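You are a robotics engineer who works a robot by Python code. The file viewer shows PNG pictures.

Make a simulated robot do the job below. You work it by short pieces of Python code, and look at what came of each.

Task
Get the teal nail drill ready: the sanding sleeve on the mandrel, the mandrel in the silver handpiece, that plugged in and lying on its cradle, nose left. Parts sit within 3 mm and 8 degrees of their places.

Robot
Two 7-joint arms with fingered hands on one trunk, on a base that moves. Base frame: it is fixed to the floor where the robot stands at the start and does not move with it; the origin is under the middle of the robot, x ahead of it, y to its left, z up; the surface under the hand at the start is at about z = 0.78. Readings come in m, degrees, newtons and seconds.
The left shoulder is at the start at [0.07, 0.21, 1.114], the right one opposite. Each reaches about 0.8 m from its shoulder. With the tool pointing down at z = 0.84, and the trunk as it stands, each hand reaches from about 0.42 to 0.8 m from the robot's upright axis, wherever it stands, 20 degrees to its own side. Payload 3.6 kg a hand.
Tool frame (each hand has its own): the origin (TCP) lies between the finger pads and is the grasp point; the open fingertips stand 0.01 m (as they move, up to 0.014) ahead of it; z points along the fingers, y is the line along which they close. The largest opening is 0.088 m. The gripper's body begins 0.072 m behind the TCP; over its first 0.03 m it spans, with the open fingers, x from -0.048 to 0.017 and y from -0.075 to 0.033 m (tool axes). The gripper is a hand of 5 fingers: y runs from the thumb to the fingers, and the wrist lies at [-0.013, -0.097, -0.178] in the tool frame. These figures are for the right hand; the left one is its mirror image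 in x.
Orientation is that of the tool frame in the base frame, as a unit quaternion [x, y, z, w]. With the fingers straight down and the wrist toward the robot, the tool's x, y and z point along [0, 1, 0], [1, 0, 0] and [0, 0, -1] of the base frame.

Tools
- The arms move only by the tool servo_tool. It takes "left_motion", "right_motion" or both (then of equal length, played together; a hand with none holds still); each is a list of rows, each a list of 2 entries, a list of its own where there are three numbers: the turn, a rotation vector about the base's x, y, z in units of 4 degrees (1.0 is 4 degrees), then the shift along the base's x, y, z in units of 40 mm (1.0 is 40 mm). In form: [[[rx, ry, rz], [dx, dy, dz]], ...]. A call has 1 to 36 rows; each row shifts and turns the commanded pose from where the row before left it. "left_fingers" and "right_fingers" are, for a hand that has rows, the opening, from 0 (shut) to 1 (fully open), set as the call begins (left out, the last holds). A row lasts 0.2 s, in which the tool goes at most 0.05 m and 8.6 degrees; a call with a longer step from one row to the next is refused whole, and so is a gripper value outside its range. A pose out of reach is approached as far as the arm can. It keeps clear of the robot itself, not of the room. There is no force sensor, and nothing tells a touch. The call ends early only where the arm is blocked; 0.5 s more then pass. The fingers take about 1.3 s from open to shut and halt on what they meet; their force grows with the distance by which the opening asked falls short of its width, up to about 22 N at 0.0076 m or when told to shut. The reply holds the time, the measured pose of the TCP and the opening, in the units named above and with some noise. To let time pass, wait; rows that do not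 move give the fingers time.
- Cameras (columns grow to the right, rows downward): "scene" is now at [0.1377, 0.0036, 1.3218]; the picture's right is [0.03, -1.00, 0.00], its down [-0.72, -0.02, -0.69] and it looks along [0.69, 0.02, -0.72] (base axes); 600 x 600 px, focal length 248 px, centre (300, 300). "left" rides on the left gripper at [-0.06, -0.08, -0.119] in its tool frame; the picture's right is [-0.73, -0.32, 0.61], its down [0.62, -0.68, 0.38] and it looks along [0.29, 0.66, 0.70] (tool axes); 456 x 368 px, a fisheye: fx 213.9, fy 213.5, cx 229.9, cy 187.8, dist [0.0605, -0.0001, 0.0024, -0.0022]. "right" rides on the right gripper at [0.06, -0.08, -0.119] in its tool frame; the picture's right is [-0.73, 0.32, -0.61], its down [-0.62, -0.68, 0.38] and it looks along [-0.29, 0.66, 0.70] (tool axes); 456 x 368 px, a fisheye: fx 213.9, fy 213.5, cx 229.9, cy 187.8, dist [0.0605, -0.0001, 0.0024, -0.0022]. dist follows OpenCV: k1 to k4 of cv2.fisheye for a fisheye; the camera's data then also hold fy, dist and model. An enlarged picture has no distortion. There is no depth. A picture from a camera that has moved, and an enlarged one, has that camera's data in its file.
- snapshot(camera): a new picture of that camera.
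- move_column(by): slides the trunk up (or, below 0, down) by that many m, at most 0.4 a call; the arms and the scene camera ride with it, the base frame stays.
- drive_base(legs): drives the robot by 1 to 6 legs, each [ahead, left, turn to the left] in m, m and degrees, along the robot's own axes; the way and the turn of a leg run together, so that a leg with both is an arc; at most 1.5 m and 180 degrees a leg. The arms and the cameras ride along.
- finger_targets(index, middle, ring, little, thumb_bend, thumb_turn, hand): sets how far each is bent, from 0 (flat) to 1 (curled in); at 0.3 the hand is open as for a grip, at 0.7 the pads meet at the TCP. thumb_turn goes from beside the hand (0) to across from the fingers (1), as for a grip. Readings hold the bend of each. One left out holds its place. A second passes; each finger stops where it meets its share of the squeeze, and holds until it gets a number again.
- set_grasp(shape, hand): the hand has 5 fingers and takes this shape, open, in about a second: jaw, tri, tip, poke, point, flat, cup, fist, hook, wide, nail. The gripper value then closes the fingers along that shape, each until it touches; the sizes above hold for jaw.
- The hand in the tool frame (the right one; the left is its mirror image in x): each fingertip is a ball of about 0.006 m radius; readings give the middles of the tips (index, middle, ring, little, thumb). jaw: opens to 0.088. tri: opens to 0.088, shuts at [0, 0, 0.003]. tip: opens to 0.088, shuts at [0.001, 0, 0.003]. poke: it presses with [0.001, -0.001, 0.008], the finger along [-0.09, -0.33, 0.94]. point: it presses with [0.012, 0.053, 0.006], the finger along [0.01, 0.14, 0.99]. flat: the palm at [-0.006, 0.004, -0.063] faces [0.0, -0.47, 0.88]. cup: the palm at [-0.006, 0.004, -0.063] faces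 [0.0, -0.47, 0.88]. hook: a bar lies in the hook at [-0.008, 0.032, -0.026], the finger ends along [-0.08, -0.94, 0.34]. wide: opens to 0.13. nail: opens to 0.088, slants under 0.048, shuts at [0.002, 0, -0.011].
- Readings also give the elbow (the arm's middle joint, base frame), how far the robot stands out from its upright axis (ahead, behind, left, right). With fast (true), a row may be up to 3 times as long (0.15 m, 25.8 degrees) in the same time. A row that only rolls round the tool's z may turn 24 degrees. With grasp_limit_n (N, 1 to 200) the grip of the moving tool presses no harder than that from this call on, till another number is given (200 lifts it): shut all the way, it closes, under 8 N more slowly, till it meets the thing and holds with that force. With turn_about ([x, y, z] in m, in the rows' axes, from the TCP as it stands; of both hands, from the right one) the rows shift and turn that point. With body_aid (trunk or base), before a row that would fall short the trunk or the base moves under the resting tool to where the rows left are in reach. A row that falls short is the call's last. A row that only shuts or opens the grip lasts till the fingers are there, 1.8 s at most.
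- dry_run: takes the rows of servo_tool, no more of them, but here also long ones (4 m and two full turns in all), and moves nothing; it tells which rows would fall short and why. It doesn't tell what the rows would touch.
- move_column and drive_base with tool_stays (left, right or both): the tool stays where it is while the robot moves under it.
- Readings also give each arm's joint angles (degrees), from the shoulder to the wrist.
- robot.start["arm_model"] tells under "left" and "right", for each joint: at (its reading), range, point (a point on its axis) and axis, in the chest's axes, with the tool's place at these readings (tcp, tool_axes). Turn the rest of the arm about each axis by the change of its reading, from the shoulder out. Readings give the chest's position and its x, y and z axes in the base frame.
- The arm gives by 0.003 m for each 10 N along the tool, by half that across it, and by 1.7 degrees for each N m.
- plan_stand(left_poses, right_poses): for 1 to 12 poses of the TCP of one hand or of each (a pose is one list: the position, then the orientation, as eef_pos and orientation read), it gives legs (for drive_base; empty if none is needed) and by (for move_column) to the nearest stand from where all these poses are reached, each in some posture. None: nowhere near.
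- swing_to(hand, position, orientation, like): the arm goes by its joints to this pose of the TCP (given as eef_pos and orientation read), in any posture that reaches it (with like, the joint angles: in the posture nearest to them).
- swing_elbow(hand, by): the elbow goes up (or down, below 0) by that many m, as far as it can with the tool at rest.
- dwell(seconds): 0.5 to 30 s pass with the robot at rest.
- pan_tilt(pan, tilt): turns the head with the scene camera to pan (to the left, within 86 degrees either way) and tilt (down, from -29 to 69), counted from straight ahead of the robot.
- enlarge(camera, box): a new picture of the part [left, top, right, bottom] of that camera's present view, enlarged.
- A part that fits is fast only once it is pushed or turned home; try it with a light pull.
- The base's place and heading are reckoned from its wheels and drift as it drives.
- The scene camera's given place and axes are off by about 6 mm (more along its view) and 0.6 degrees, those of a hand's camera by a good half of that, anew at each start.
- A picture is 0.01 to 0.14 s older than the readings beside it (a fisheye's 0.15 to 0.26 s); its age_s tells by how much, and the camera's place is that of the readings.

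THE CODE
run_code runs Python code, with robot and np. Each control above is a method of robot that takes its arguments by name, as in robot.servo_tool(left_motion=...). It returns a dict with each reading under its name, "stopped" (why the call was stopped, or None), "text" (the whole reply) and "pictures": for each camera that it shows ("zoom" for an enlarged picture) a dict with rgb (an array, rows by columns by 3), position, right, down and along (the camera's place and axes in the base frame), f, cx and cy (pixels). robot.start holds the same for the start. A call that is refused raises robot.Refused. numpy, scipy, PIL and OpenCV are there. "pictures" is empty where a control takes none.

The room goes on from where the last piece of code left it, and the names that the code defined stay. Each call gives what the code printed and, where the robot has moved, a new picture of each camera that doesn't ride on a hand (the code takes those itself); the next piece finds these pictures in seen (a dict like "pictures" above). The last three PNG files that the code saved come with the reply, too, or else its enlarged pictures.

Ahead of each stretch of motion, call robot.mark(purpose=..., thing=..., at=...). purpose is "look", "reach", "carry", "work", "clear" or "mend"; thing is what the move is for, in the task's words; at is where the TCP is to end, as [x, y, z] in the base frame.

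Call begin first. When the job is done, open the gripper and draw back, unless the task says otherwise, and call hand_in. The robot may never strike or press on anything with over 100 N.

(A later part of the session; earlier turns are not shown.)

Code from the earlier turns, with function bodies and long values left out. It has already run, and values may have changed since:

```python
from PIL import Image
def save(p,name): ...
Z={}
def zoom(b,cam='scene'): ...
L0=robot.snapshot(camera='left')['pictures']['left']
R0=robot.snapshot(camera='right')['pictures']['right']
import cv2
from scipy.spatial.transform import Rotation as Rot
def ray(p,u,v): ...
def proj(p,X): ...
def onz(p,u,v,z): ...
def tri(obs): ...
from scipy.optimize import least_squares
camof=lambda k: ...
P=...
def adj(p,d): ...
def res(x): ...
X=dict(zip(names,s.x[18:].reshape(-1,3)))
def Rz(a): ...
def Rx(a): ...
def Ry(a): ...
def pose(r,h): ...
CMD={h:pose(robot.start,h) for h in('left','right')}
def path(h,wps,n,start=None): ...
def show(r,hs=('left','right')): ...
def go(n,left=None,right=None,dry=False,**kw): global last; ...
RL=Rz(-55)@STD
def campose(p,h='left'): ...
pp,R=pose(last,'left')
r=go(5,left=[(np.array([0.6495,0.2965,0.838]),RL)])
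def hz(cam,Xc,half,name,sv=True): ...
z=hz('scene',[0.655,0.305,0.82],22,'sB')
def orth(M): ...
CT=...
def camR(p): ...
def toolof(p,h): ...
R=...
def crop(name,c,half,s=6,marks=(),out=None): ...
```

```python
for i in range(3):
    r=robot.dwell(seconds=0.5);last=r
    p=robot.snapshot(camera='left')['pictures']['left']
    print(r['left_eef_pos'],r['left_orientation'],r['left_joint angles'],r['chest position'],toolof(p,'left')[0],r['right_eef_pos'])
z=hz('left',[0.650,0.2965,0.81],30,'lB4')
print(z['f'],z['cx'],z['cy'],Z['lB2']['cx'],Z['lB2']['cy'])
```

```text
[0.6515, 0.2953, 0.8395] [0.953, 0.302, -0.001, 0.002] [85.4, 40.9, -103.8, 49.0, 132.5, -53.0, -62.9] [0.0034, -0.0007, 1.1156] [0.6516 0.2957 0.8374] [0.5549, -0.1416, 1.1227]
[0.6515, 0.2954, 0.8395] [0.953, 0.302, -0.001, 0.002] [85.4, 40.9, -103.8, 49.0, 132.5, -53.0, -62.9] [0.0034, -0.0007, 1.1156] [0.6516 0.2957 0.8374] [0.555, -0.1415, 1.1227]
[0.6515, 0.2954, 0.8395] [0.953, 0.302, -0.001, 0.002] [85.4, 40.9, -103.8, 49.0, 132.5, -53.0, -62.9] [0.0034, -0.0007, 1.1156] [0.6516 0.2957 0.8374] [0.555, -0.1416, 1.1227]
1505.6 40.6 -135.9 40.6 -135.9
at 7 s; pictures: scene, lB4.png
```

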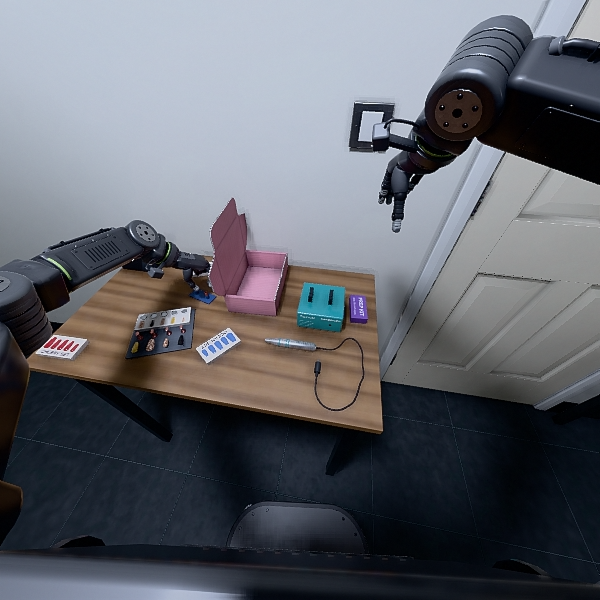

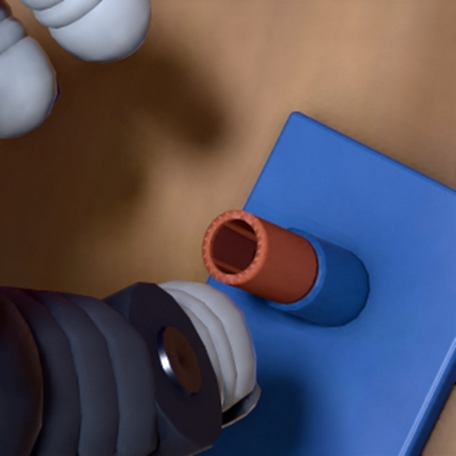

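```python
hz('left',[0.666,0.3366,0.81],30,'lB5',sv=False)
hz('left',[0.6515,0.2953,0.838],32,'lB6',sv=False)
hz('scene',[0.655,0.305,0.815],16,'sB2',sv=False)
def sheet(items,out,cols=3):
    ims=[crop(*it) if isinstance(it,tuple) else it for it in items]
    h=max(i.shape[0] for i in ims);w=max(i.shape[1] for i in ims)
    rows=-(-len(ims)//cols);o=np.zeros((rows*h,cols*w,3),np.uint8)
    for k,i in enumerate(ims):o[(k//cols)*h:(k//cols)*h+i.shape[0],(k%cols)*w:(k%cols)*w+i.shape[1]]=i
    Image.fromarray(o).save(out)
sheet([('lB4',(280,265),100,3),('lB5',(260,245),120,3),('lA',(280,150),60,5),('d',(320,250),75,4)],'a.png',2)
crop('lB6',(228,228),228,2,out='b.png');crop('sB2',(300,300),300,2,out='c.png')
```

```text
at 7 s; pictures: a.png, b.png, c.png
```

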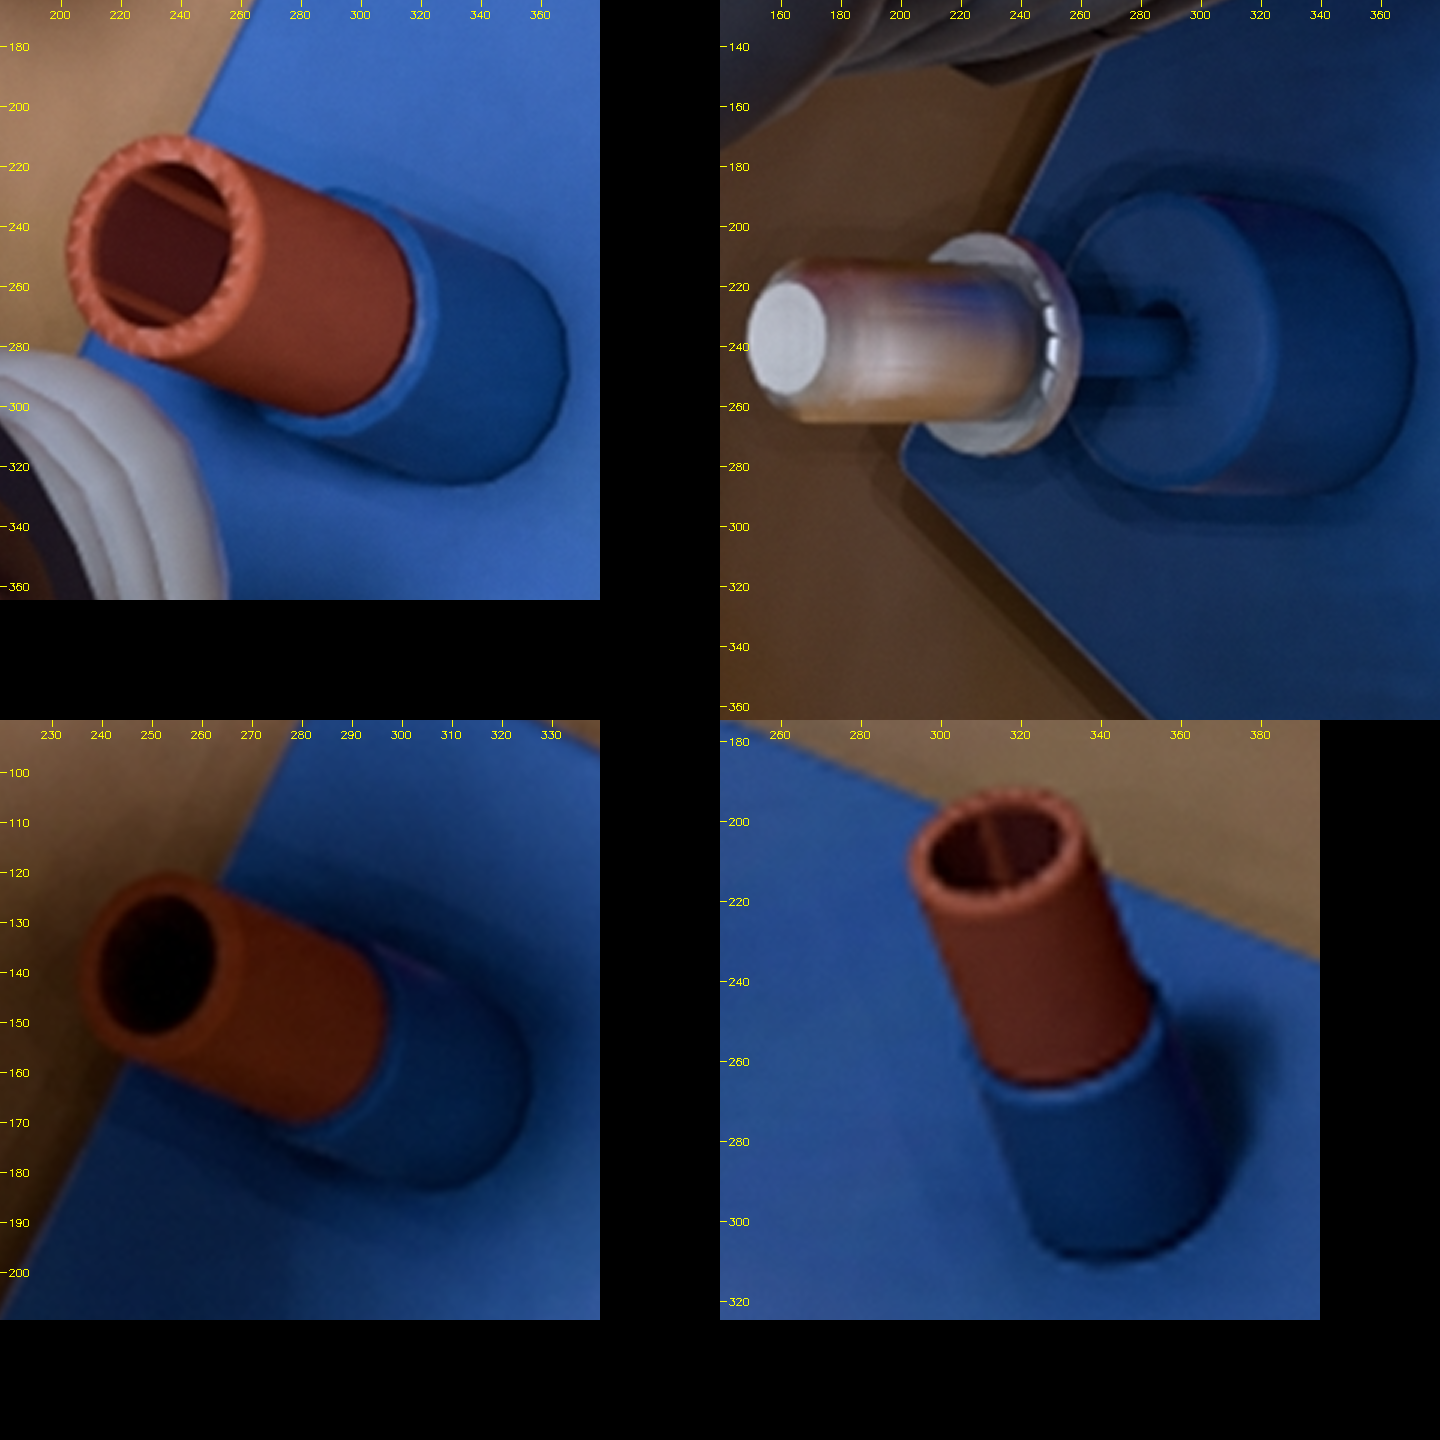

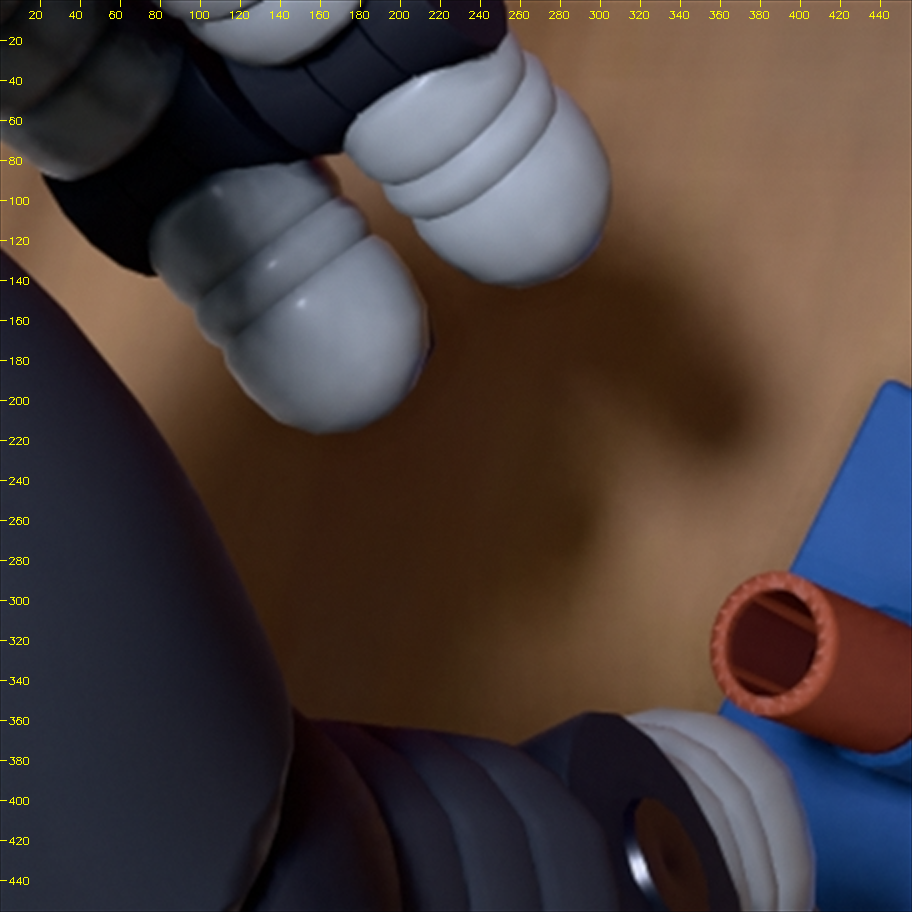

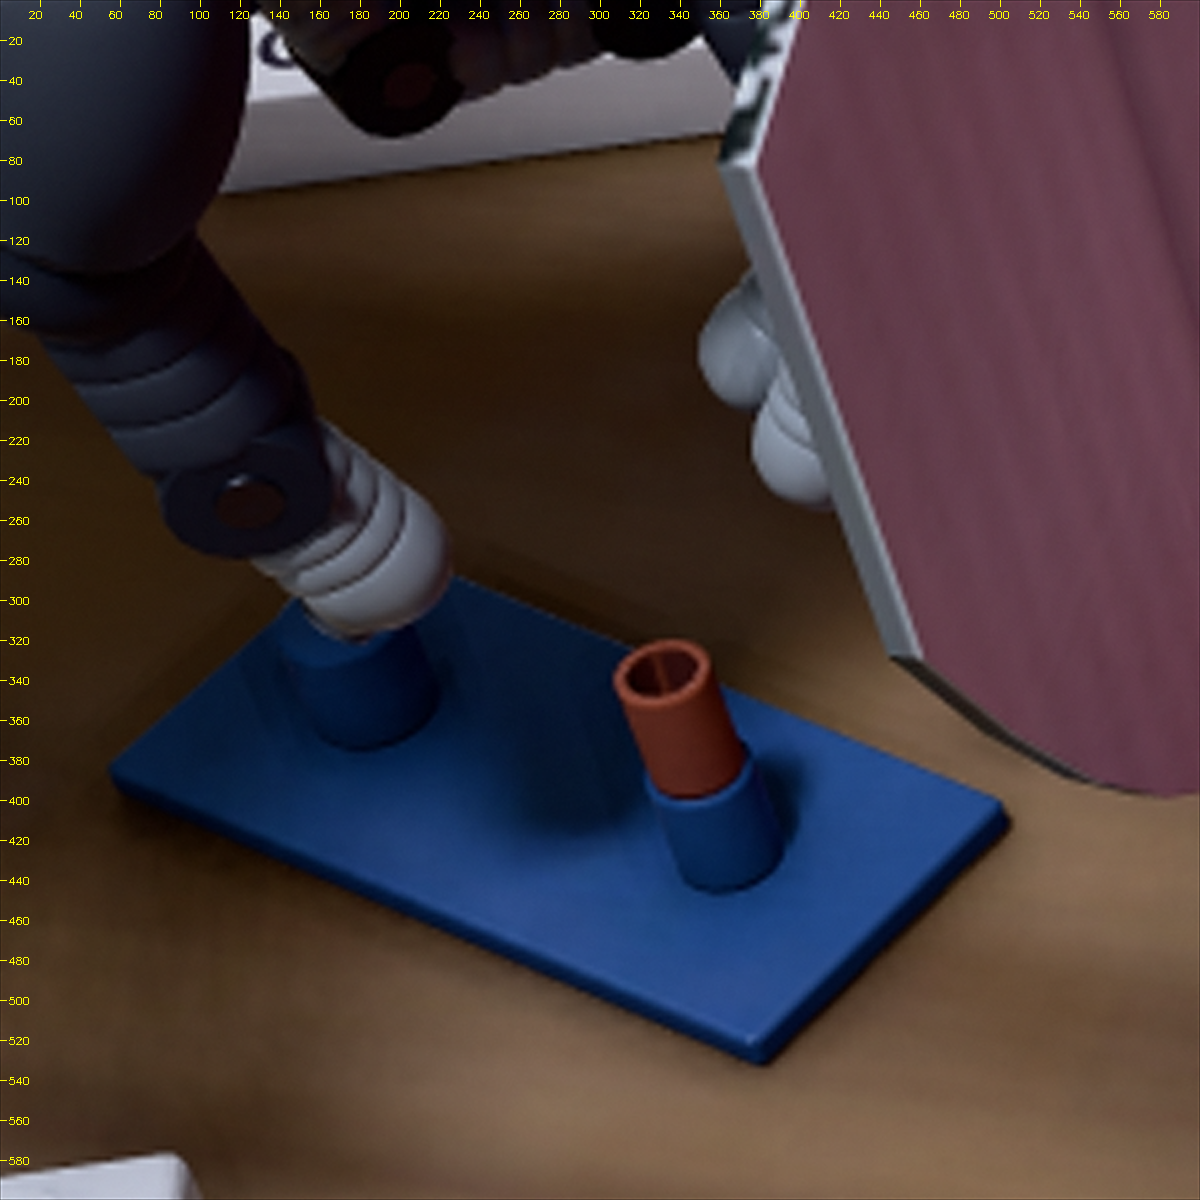

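```python
for k in list(Z):
    if 'cam' not in Z[k]: Z[k]['cam']={'L':'left','R':'right','S':'scene'}[camof(k)]
def stn(k):
    return (Z[k]['cam'],)+tuple(np.round(Z[k]['position'],4))
def adjc(p,m,n=np.zeros(6)):
    """m: mount error in the camera frame, n: station error in the base frame"""
    R=camR(p);q={k:p[k] for k in('f','cx','cy','fy','dist','model') if k in p}
    Rn=Rot.from_rotvec(n[3:]).as_matrix()@R
    q['position']=p['position']+n[:3]+Rn@m[:3]
    R2=Rn@Rot.from_rotvec(m[3:]).as_matrix()
    q['right'],q['down'],q['along']=R2.T
    return q
P['stop']=[('lB4',234.0,246.3),('lA',251.2,138.6),('d',314.3,207.3),('sB2',331.5,335.8),('l1',239,189)]
P['mtop']=[('lB5',161.5,237.3),('d',118,89),('l1',89,217)]
P['pl3']=[('lB4',295,112),('lA',291.5,72),('sB2',501,402),('d',476,270),('l1',330,153)]
P['pl2']=[('lA',405,130),('sB2',379,523),('d',360,382),('l1',342,258)]
P['pl1']=[('lA',247,444),('sB2',56,384),('d',56,255),('l1',116,320)]
P['pl4']=[('lB5',200.5,277),('d',178,148)]
tips=np.array(Z['lB6']['st']['left_fingertips'])
# tool points: (picture that gives the tool pose, hand, point in tool frame, picture, u, v, sigma)
TP=[('lB6','left',tips[0],'lB6',258,96,4),('lB6','left',tips[1],'lB6',166,168,4),
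    ('lB6','left',tips[0],'sB2',405,225,3),('lB6','left',tips[1],'sB2',377,177,3),('lB6','left',tips[4],'sB2',192,283,5)]
LEVEL=[('pl1','pl2'),('pl2','pl3'),('pl3','pl4'),('tray1','tray2'),('tb_bl','tb_br'),('tb_bl','tb_fl'),('tb_fr','tb_fl'),('pk_fr_bot','pk_fl_bot'),('pk_fr_top','pk_br_top')]
def BA(P,TP,extra=None,verbose=()):
    global MNT,STN,X
    names=list(P);I=names.index
    sts=sorted({stn(k) for n in names for k,*_ in P[n]}|{stn(t[0]) for t in TP}|{stn(t[3]) for t in TP})
    cams=['scene','left','right'];ns=len(sts)
    used=sorted({k for n in names for k,*_ in P[n]}|{t[3] for t in TP})
    X0=np.array([X[n] if n in X else tri([(Z[o[0]],o[1],o[2]) for o in P[n]])[0] for n in names])
    def unpack(x):return dict(zip(cams,x[:18].reshape(3,6))),dict(zip(sts,x[18:18+6*ns].reshape(-1,6))),x[18+6*ns:].reshape(-1,3)
    def res(x):
        M,S,Xs=unpack(x);r=[]
        C={k:adjc(Z[k],M[Z[k]['cam']],S[stn(k)]) for k in used}
        for i,n in enumerate(names):
            for o in P[n]:
                k,u,v=o[:3]
                s=o[3] if len(o)>3 else (8 if n.startswith('lid') else 3 if n.startswith(('tb','nose','tail','pin')) else 0.7 if n in('stop','mtop') else 1.5)
                r+=list((proj(C[k],Xs[i])-[u,v])/s)
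        for kt,h,pt,k,u,v,s in TP:
            p,R=toolof(adjc(Z[kt],np.zeros(6),S[stn(kt)]),h)
            r+=list((proj(C[k],p+R@pt)-[u,v])/s)
        for c,(a,b) in zip(cams,[(.005,.45),(.0028,.28),(.0028,.28)]):r+=list(M[c][:3]/a)+list(M[c][3:]/np.radians(b))
        for s_ in sts:r+=list(S[s_][:3]/0.0008)+list(S[s_][3:]/np.radians(.08))
        for a,b in LEVEL:r.append((Xs[I(a),2]-Xs[I(b),2])/0.0003)
        r.append((Xs[I('pl1'),2]-Xs[I('pk_fl_bot'),2]-0.003)/0.001)
        r.append((Xs[I('tray1'),2]-Xs[I('pk_fl_bot'),2]-0.003)/0.001)
        if extra:r+=extra(dict(zip(names,Xs)))
        return np.array(r)
    s=least_squares(res,np.r_[np.zeros(18+6*ns),X0.ravel()],loss='soft_l1',x_scale=0.001,max_nfev=40)
    MNT,STN,Xs=unpack(s.x);X.update(zip(names,Xs));print('cost',s.cost,len(s.fun))
    for c in cams:print(c,np.round(MNT[c][:3]*1000,1),np.round(np.degrees(MNT[c][3:]),2))
    for s_ in sts:print(s_[0],np.array(s_[1:]),np.round(STN[s_][:3]*1000,1),np.round(np.degrees(STN[s_][3:]),2))
    for n in verbose:print(n,X[n],[np.round(proj(C_(o[0]),X[n])-o[1:3],1).tolist() for o in P[n]])
    for kt,h,pt,k,u,v,s in TP:
        p,R=T_(kt,h);print(k,np.round(proj(C_(k),p+R@pt)-[u,v],1),end=' ')
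    print()
def C_(k):return adjc(Z[k],MNT[Z[k]['cam']],STN.get(stn(k),np.zeros(6)))
def T_(k,h):return toolof(adjc(Z[k],np.zeros(6),STN.get(stn(k),np.zeros(6))),h)
BA(P,TP,verbose=['stop','mtop','pl1','pl2','pl3','pl4','socket','nose','tail','pin','pk_fl_bot'])
print(T_('lB6','left'))
```

```text
cost 26.889602745363423 261
scene [ 1.1 -5.2 -1. ] [-0.24  0.22 -0.45]
left [-2.5 -3.2  0.9] [ 0.34 -0.34  0.2 ]
right [1.7 0.  0.2] [ 0.01  0.14 -0.1 ]
left [0.3468 0.201  1.2012] [0.2 0.  0. ] [ 0.01 -0.02 -0.01]
left [0.5062 0.348  1.0104] [-0.1  0.2 -0.2] [0.01 0.   0.  ]
left [0.5563 0.327  0.9562] [-0.2 -0.1  0.1] [-0.01  0.01 -0.  ]
right [ 0.476  -0.0806  1.2413] [ 0.  -0.1  0.1] [-0.01 -0.    0.  ]
scene [0.1377 0.0036 1.3218] [ 0.1  0.  -0. ] [ 0.    0.   -0.01]
scene [0.139  0.0034 1.3234] [-0.1 -0.   0.1] [-0.01  0.01  0.01]
stop [0.6537 0.2953 0.8086] [[-0.1, 0.0], [0.9, 0.2], [0.3, -0.2], [-0.2, -0.4], [0.4, 0.1]]
mtop [0.6711 0.3361 0.8225] [[0.0, -0.0], [-0.1, 0.2], [-0.2, -0.3]]
pl1 [0.6631 0.3581 0.7831] [[-1.8, 0.4], [0.2, 1.3], [0.5, -0.7], [0.9, 2.0]]
pl2 [0.6303 0.2863 0.7831] [[-2.0, -2.1], [-0.1, 0.7], [-0.8, 1.8], [-1.2, -0.9]]
pl3 [0.6626 0.272  0.783 ] [[0.3, -0.5], [-0.0, 0.2], [1.0, 0.0], [-1.3, -0.2], [-1.4, -0.1]]
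pl4 [0.6953 0.3435 0.783 ] [[0.0, 0.2], [0.4, 0.1]]
socket [ 0.5468 -0.0662  0.8096] [[0.1, -0.0], [0.4, 0.2], [-0.0, -0.5]]
nose [0.503  0.1007 0.792 ] [[-0.1, -0.6], [0.9, 1.8], [0.3, -0.2]]
tail [ 0.4878 -0.0313  0.7898] [[2.0, -1.5], [-1.3, 4.2], [-1.0, 1.8]]
pin [ 0.4571 -0.0366  0.7858] [[-0.1, 0.3], [1.2, -0.4], [-0.2, -3.7]]
pk_fl_bot [0.6052 0.2221 0.7801] [[0.5, -0.8], [0.2, 2.5]]
lB6 [-5.7 -1.9] lB6 [3.1 1.6] sB2 [ 1.4 -5.1] sB2 [0.7 2.3] sB2 [-16.8   1.7] 
(array([0.6514, 0.2956, 0.8375]), array([[ 0.8172,  0.5764,  0.0011],
       [ 0.5764, -0.8172, -0.0042],
       [-0.0015,  0.004 , -1.    ]]))
at 7 s; pictures: none, as the robot has not moved
```

```python
def circ(k,c,r,ax=(0,0,1),cam=None):
    ax=np.array(ax,float);ax/=np.linalg.norm(ax);a=np.cross(ax,[1,0.01,0.02] if abs(ax[0])<.9 else [0,1,0]);a/=np.linalg.norm(a);b=np.cross(ax,a)
    C=cam or C_(k)
    return np.array([proj(C,np.array(c)+r*(np.cos(t)*a+np.sin(t)*b)) for t in np.linspace(0,2*np.pi,41)])
dz=lambda d:np.array([0,0,d])
S_=X['stop'];M_=X['mtop']
sl=lambda k:[circ(k,S_,.00435),circ(k,S_,.0032),circ(k,S_-dz(.013),.00435),circ(k,S_-dz(.0255),.005)]
md=lambda k:[circ(k,M_,.0021),circ(k,M_-dz(.0015),.0031),circ(k,M_-dz(.0135),.0042),circ(k,M_-dz(.015),.0042),circ(k,M_-dz(.027),.0012),circ(k,M_-dz(.027),.006),circ(k,M_-dz(.0395),.006)]
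sheet([('lB4',(280,265),100,3,sl('lB4')),('lB5',(260,245),120,3,md('lB5')),('d',(150,165),100,3,md('d')),('d',(320,250),75,4,sl('d'))],'a.png',2)
```

```text
at 7 s; pictures: a.png
```

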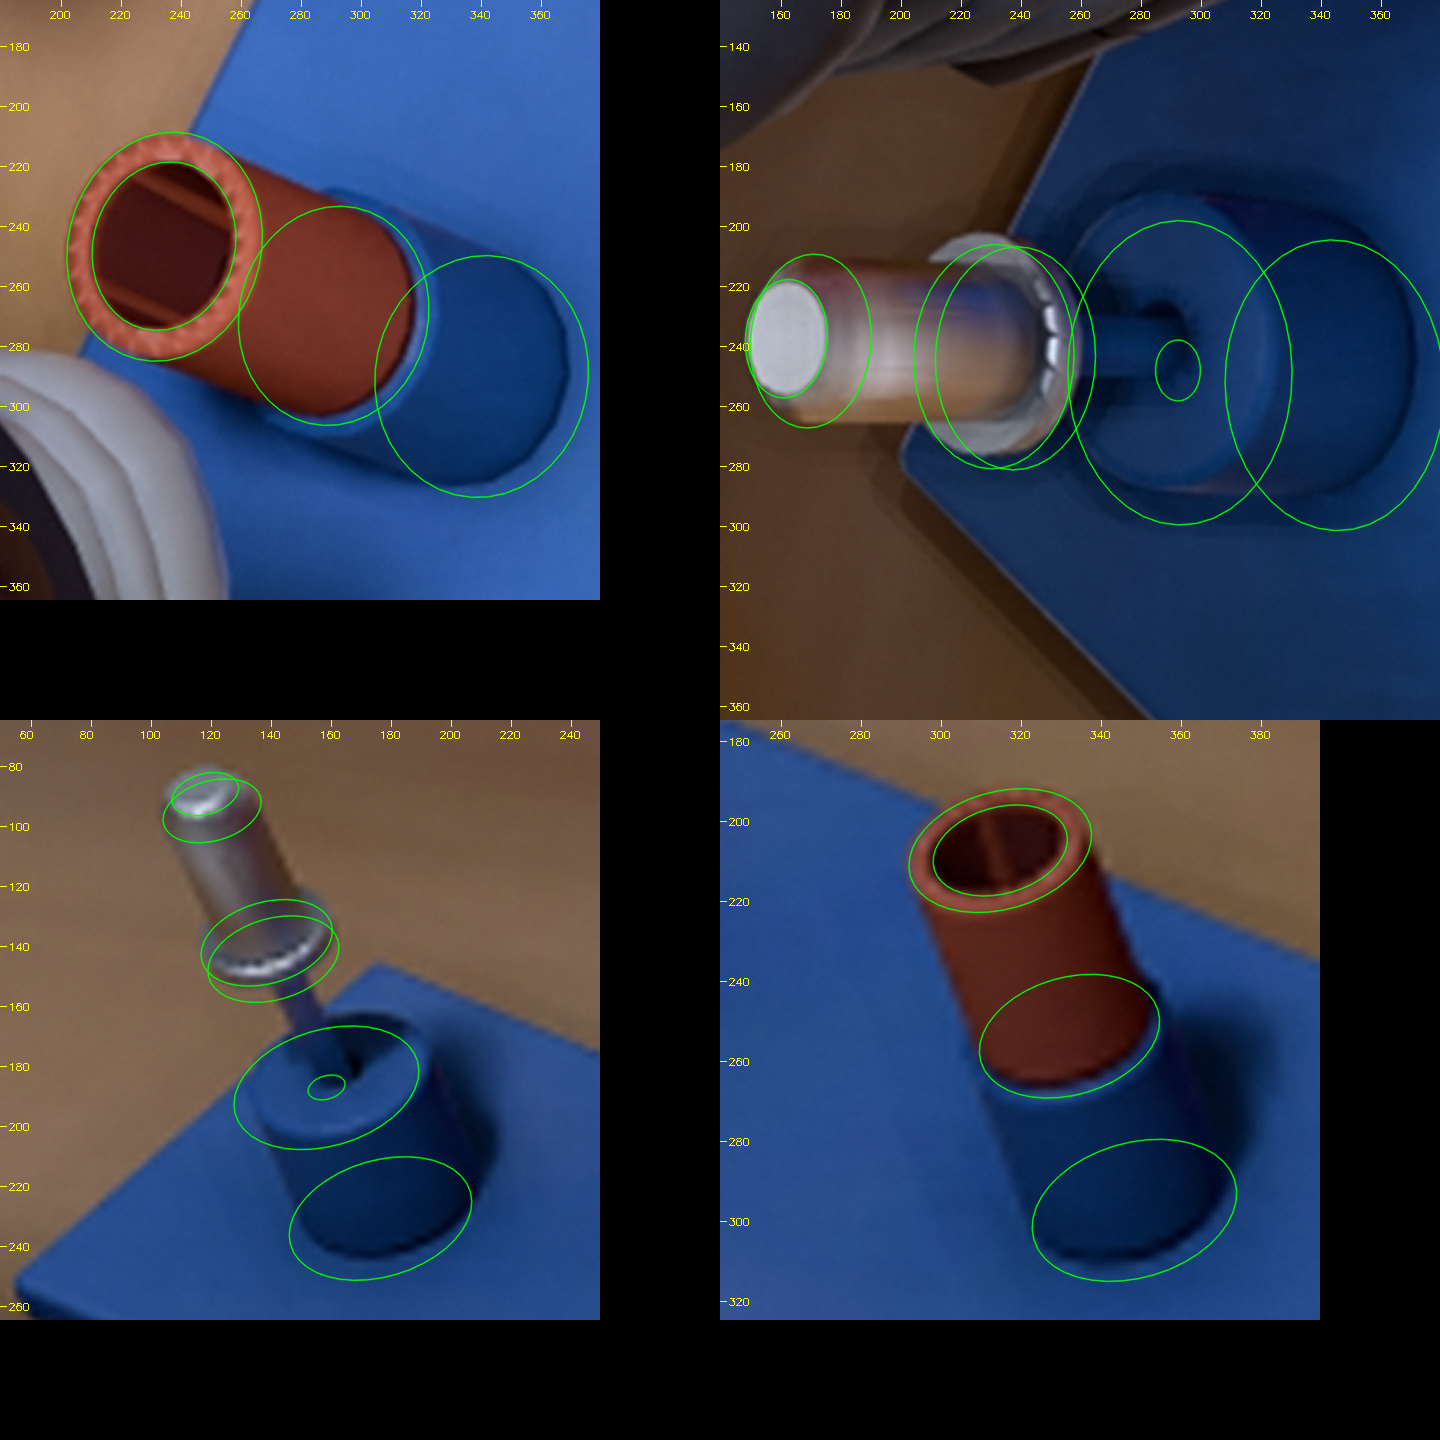

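```python
P['mfl']=[('lB5',230,239.2,1.0),('d',139,137,1.0)]
P['mhole']=[('lB5',286,238,1.5),('d',161,181,1.5)]
for n in('mfl','mhole'):print(n,tri([(C_(o[0]),o[1],o[2]) for o in P[n]]))
CMD['left']=(T_('lB6','left')[0],RL)
r=go(4,left=[(np.array([0.6537,0.2953,0.8065]),RL)])
z=hz('left',[0.6537,0.2953,0.803],34,'lC');z=hz('scene',[0.655,0.305,0.81],16,'sC')
print(toolof(Z['lC'],'left')[0])
```

```text
mfl (array([0.6706, 0.3356, 0.8098]), [0.0001, 0.0001])
mhole (array([0.6709, 0.3349, 0.7974]), [0.0, 0.0])
t 8.9 stopped None
left [0.6557 0.2939 0.8058] err mm [ 2.  -1.4 -0.7] deg [-0.25  0.04  0.17] gap 0.0245 q [81.8, 37.3, -105.1, 42.6, 136.9, -51.9, -68.2]
[0.6567 0.2931 0.8057]
at 9 s; pictures: scene, lC.png, sC.png
```

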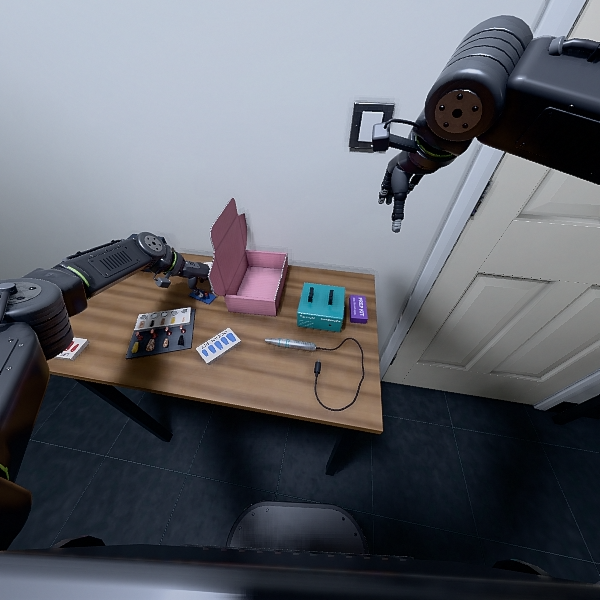

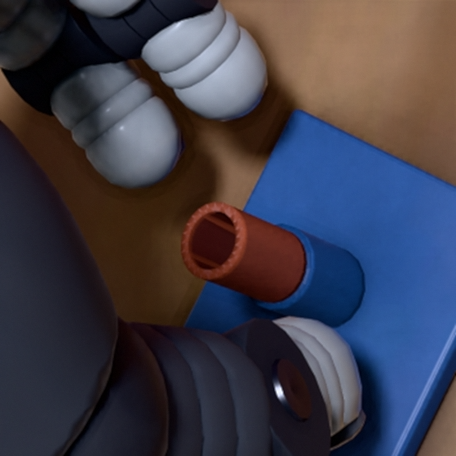

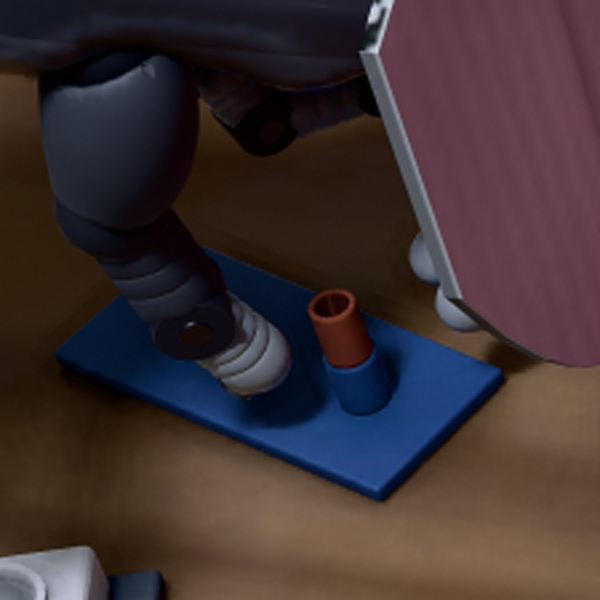

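```python
P['stop']+=[('lC',214,241.5),('sC',332,305)]
P['pl3']+=[('lC',297,110),('sC',502,372)]
P['pl2']+=[('sC',380,493)];P['pl1']+=[('sC',56,354)]
TP=[t if t[4]!=192 else t[:6]+(30,) for t in TP]
BA(P,TP,verbose=['stop','mtop','mfl','mhole','pl3'])
p,R=T_('lC','left');print(p,'sleeve top in tool',R.T@(X['stop']-p))
```

```text
cost 26.726488521947374 293
scene [ 0.5 -4.8 -0.4] [-0.16  0.28 -0.49]
left [-2.6 -3.   1.3] [ 0.41 -0.33  0.18]
right [ 1.6 -0.2  0.3] [ 0.03  0.16 -0.1 ]
left [0.3468 0.201  1.2012] [ 0.3 -0.   0. ] [ 0.01 -0.03 -0.01]
left [0.5062 0.348  1.0104] [ 0.1  0.1 -0. ] [ 0.01 -0.01  0.  ]
left [0.5563 0.327  0.9562] [ 0.1 -0.3  0.3] [-0.01 -0.01 -0.01]
left [0.5615 0.3246 0.9245] [-0.8  0.2 -0.5] [ 0.02  0.03 -0.01]
right [ 0.476  -0.0806  1.2413] [ 0.1 -0.1  0.1] [-0.01 -0.01  0.  ]
scene [0.1377 0.0036 1.3218] [ 0.1 -0.  -0. ] [ 0.01  0.   -0.01]
scene [0.1389 0.0033 1.3237] [ 0.  0. -0.] [-0.01 -0.    0.  ]
scene [0.139  0.0034 1.3234] [-0.1 -0.   0.1] [-0.01  0.    0.01]
stop [0.6542 0.2951 0.8088] [[0.0, 0.1], [0.9, 0.2], [0.4, -0.2], [-0.2, -0.3], [0.4, 0.1], [-0.2, -0.0], [-0.1, 0.0]]
mtop [0.6714 0.3357 0.8227] [[0.1, -0.0], [-0.0, 0.1], [-0.2, -0.3]]
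mfl [0.671  0.3352 0.81  ] [[-0.2, -0.1], [-0.1, 0.3]]
mhole [0.6713 0.3346 0.7976] [[0.0, 0.0], [0.0, -0.0]]
pl3 [0.6631 0.2717 0.7833] [[-0.0, -0.6], [-0.3, 0.1], [0.9, -0.1], [-1.4, -0.4], [-1.6, -0.2], [2.0, 0.4], [0.4, -0.7]]
lB6 [-5.1 -1.7] lB6 [3.4 2.1] sB2 [ 0.6 -4.9] sB2 [-0.   2.5] sB2 [-17.9   1.9] 
[0.6558 0.2934 0.8052] sleeve top in tool [-0.0003 -0.0023 -0.0036]
at 9 s; pictures: none, as the robot has not moved
```

```python
def rel(h,d,R=None):return (CMD[h][0]+np.array(d,float),CMD[h][1] if R is None else R)
r=go(2,left=[rel('left',[-0.0019,0.0024,0.001])],left_fingers=0.2)
r=go(1,left=[rel('left',[0,0,0])],left_fingers=0.0,grasp_limit_n=10)
print(r['left_fingertips'],r['left_bend'])
z=hz('left',[0.6537,0.2953,0.803],34,'lD');z=hz('scene',[0.655,0.305,0.81],16,'sD')
print(toolof(Z['lD'],'left')[0])
```

```text
t 9.9 stopped None
left [0.6544 0.2964 0.806 ] err mm [ 2.6 -1.3 -1.5] deg [-0.25  0.04  0.28] gap 0.0185 q [82.0, 38.0, -105.2, 43.5, 136.8, -51.8, -68.1]
t 11.6 stopped None
left [0.6543 0.2962 0.806 ] err mm [ 2.5 -1.5 -1.5] deg [-0.25  0.04  0.17] gap 0.0005 q [82.0, 38.0, -105.2, 43.5, 136.8, -51.8, -68.1]
[[-0.0071, 0.0016, 0.0014], [0.0083, -0.0006, 0.0012], [0.0219, -0.0056, -0.0503], [0.0295, -0.007, -0.0556], [-0.0014, 0.002, -0.0007]] [0.72, 0.72, 0.98, 0.99, 0.74, 1.0]
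[0.6535 0.2967 0.8058]
at 12 s; pictures: scene, lD.png, sD.png
```

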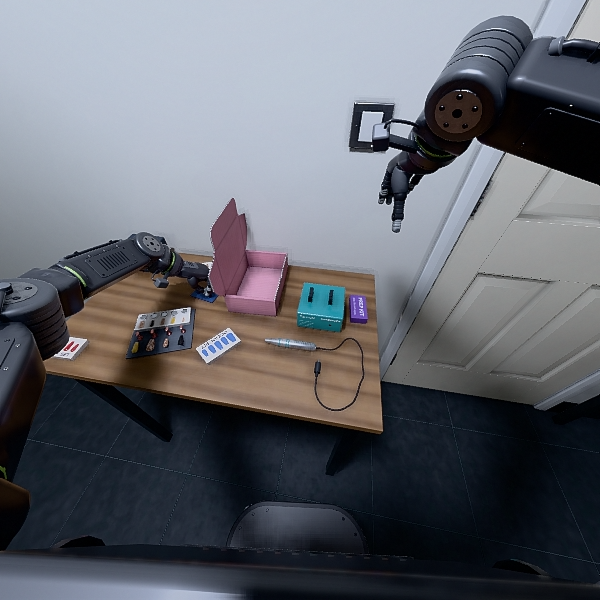

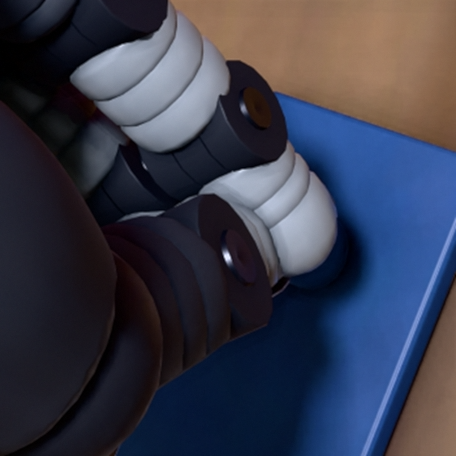

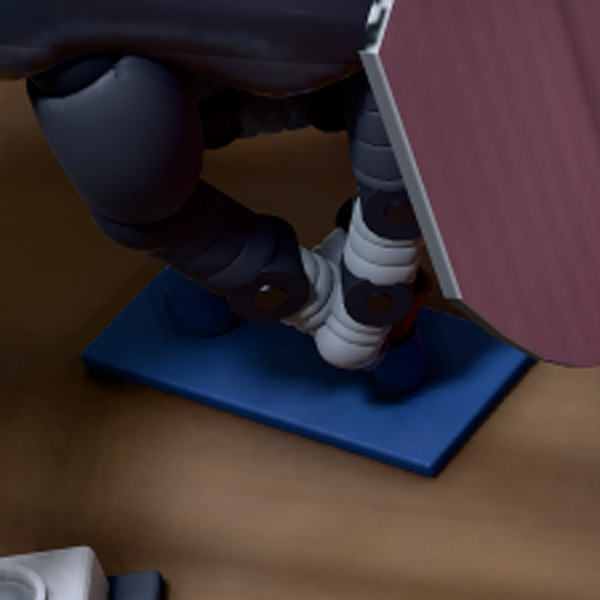

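```python
hz('scene',[0.66,0.29,0.805],10,'sD2');hz('left',[0.6537,0.2953,0.81],70,'lD2')
sheet([('sD',(370,310),100,5),('sC',(330,330),100,5)],'a.png',2)
for a,b in [((56,354),(83,355)),((380,493),(434,468))]:print(onz(C_('sC'),*a,.7833),onz(C_('sD'),*b,.7833))
```

```text
[0.6637 0.358  0.7833] [0.6637 0.3528 0.7833]
[0.6308 0.2859 0.7833] [0.6375 0.2777 0.7833]
at 14 s; pictures: sD2.png, lD2.png, a.png
```

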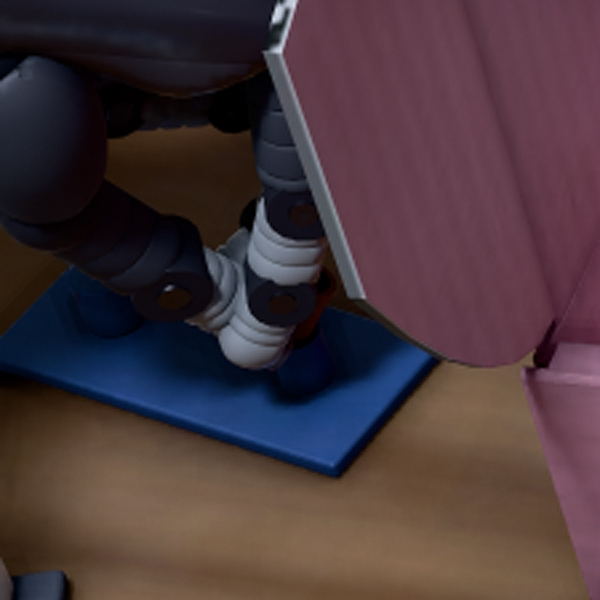

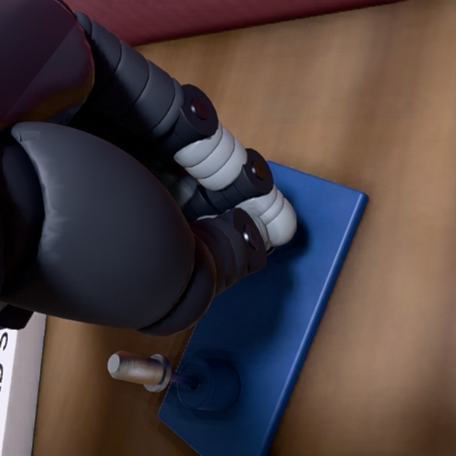

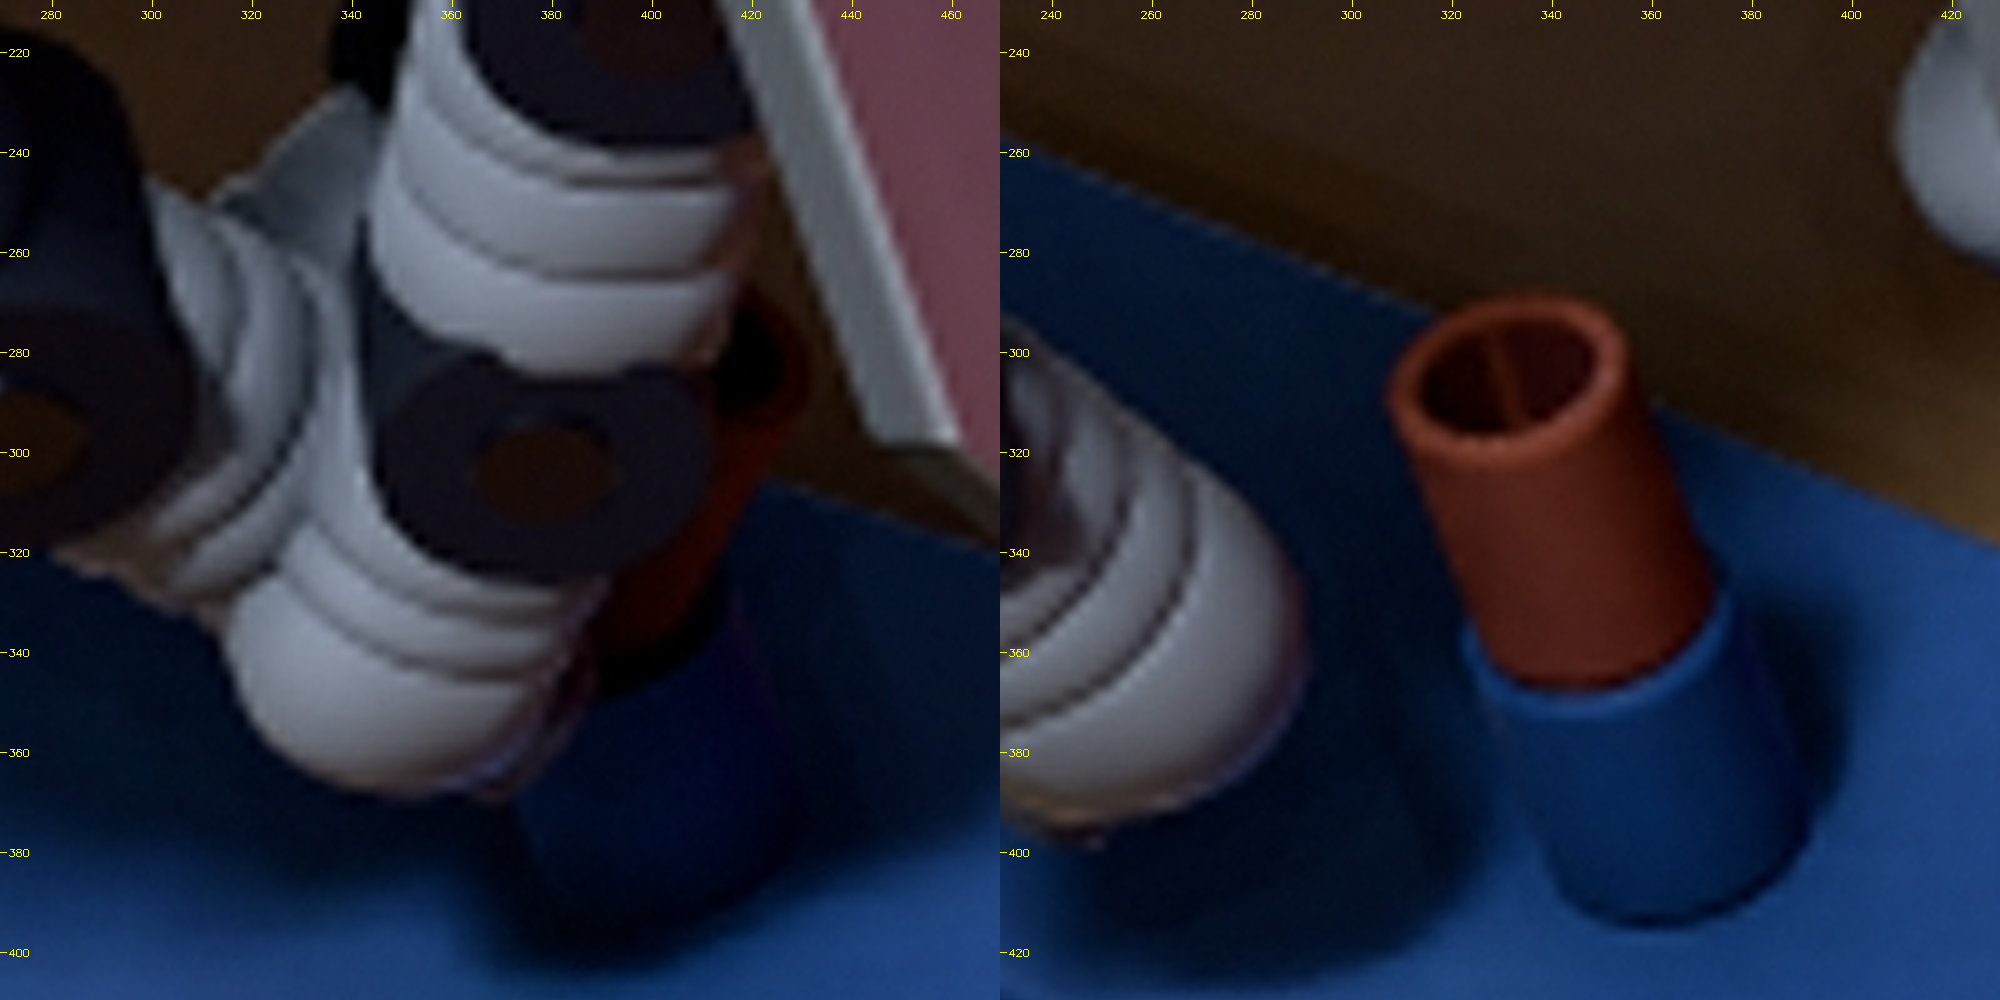

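```python
def avgzoom(cam,box,name,n=6,gam=1.0):
    zs=[robot.enlarge(camera=cam,box=box)['pictures']['zoom'] for i in range(n)]
    z=zs[0];a=np.mean([q['rgb'].astype(float) for q in zs],0)
    z['rgb']=(255*(a/255)**gam).astype(np.uint8);z['cam']=cam;z['st']={k:v for k,v in last.items() if k!='pictures'};Z[name]=z;return z
u,v=proj(Z['sD']['full'],[0.658,0.288,0.803]);print(u,v)
avgzoom('scene',[int(u)-8,int(v)-8,int(u)+8,int(v)+8],'sD3',gam=0.5)
u,v=proj(Z['lD']['full'],[0.658,0.288,0.803]);print(u,v)
avgzoom('left',[int(u)-30,int(v)-25,int(u)+26,int(v)+31],'lD3',gam=0.5)
print(Z['sD3']['f'])
crop('sD3',(340,300),150,4,out='a.png');crop('lD3',(228,228),228,2,out='b.png')
```

```text
210.68735056515033 292.7679829536164
233.04758679921147 217.03932093288722
3968.5
at 14 s; pictures: a.png, b.png
```

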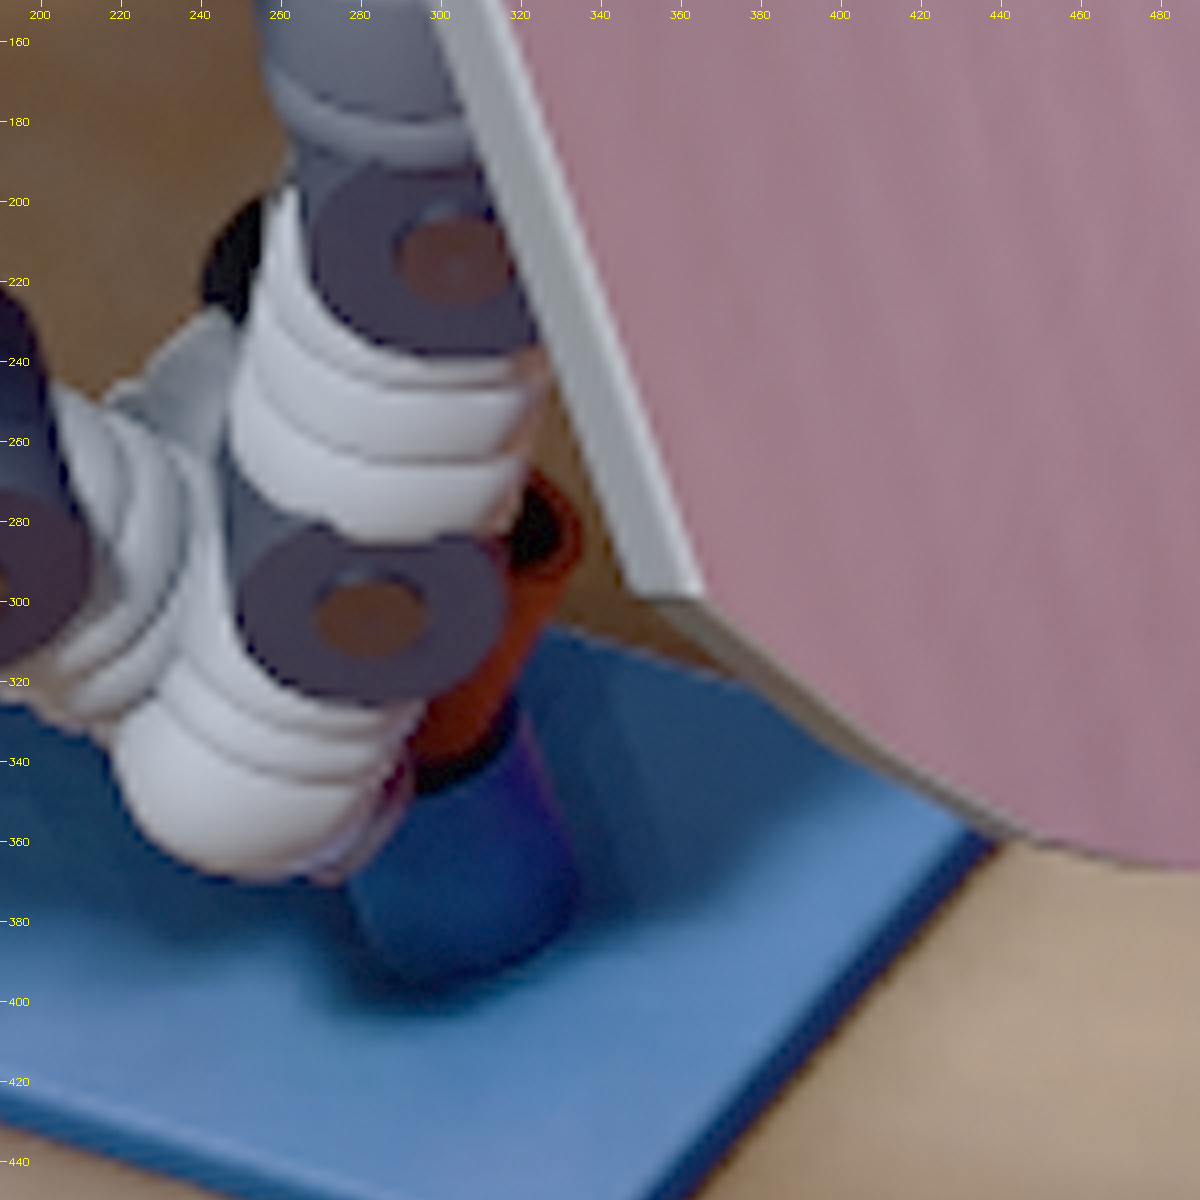

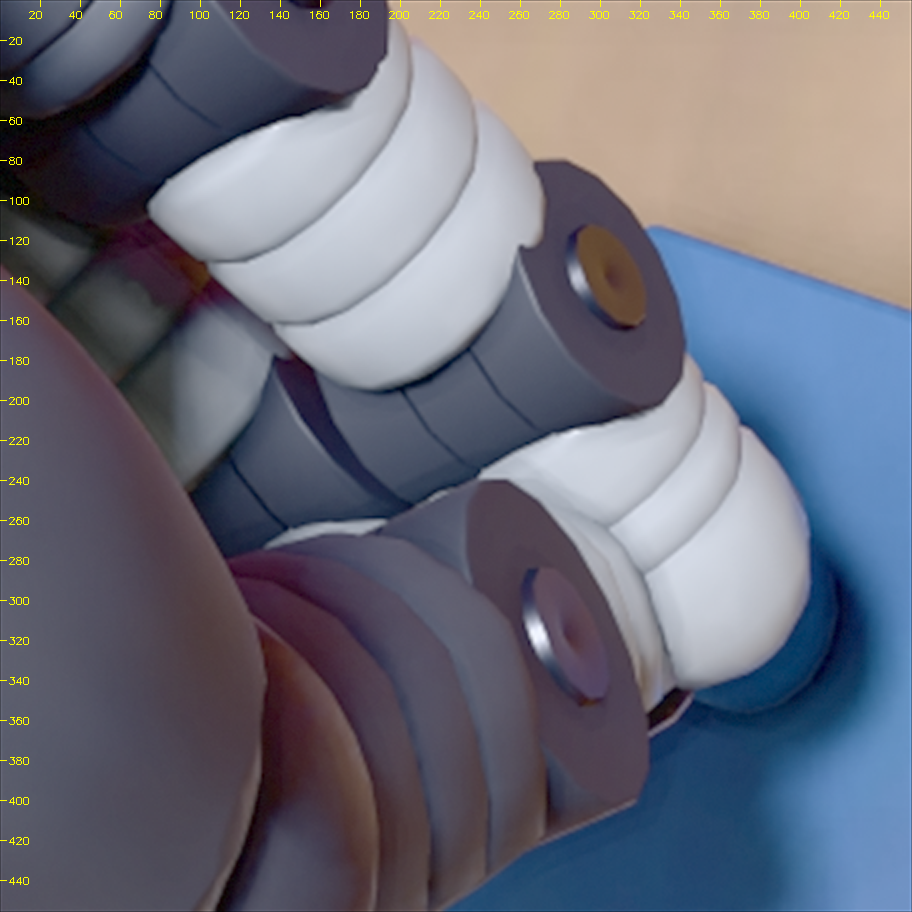

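```python
robot.mark(purpose='mend',thing='sanding sleeve',at=[0.650,0.302,0.806])
ty=RL[:,1];tx=RL[:,0]
r=go(3,left=[rel('left',-0.002*ty)])
print(r['left_fingertips'])
avgzoom('scene',[202,284,218,300],'sE',gam=0.5)
sheet([('sD3',(300,310),100,4),('sE',(300,310),100,4)],'a.png',2)
```

```text
t 14.8 stopped None
left [0.6518 0.2979 0.8061] err mm [ 1.1 -1.4 -1.4] deg [-0.25  0.04  0.17] gap 0.0001 q [82.2, 38.7, -105.2, 44.5, 136.5, -51.5, -67.8]
[[-0.0071, 0.0016, 0.0014], [0.0083, -0.0006, 0.0012], [0.0209, -0.0036, -0.0549], [0.0314, -0.005, -0.0592], [-0.0014, 0.002, -0.0007]]
at 15 s; pictures: scene, a.png
```

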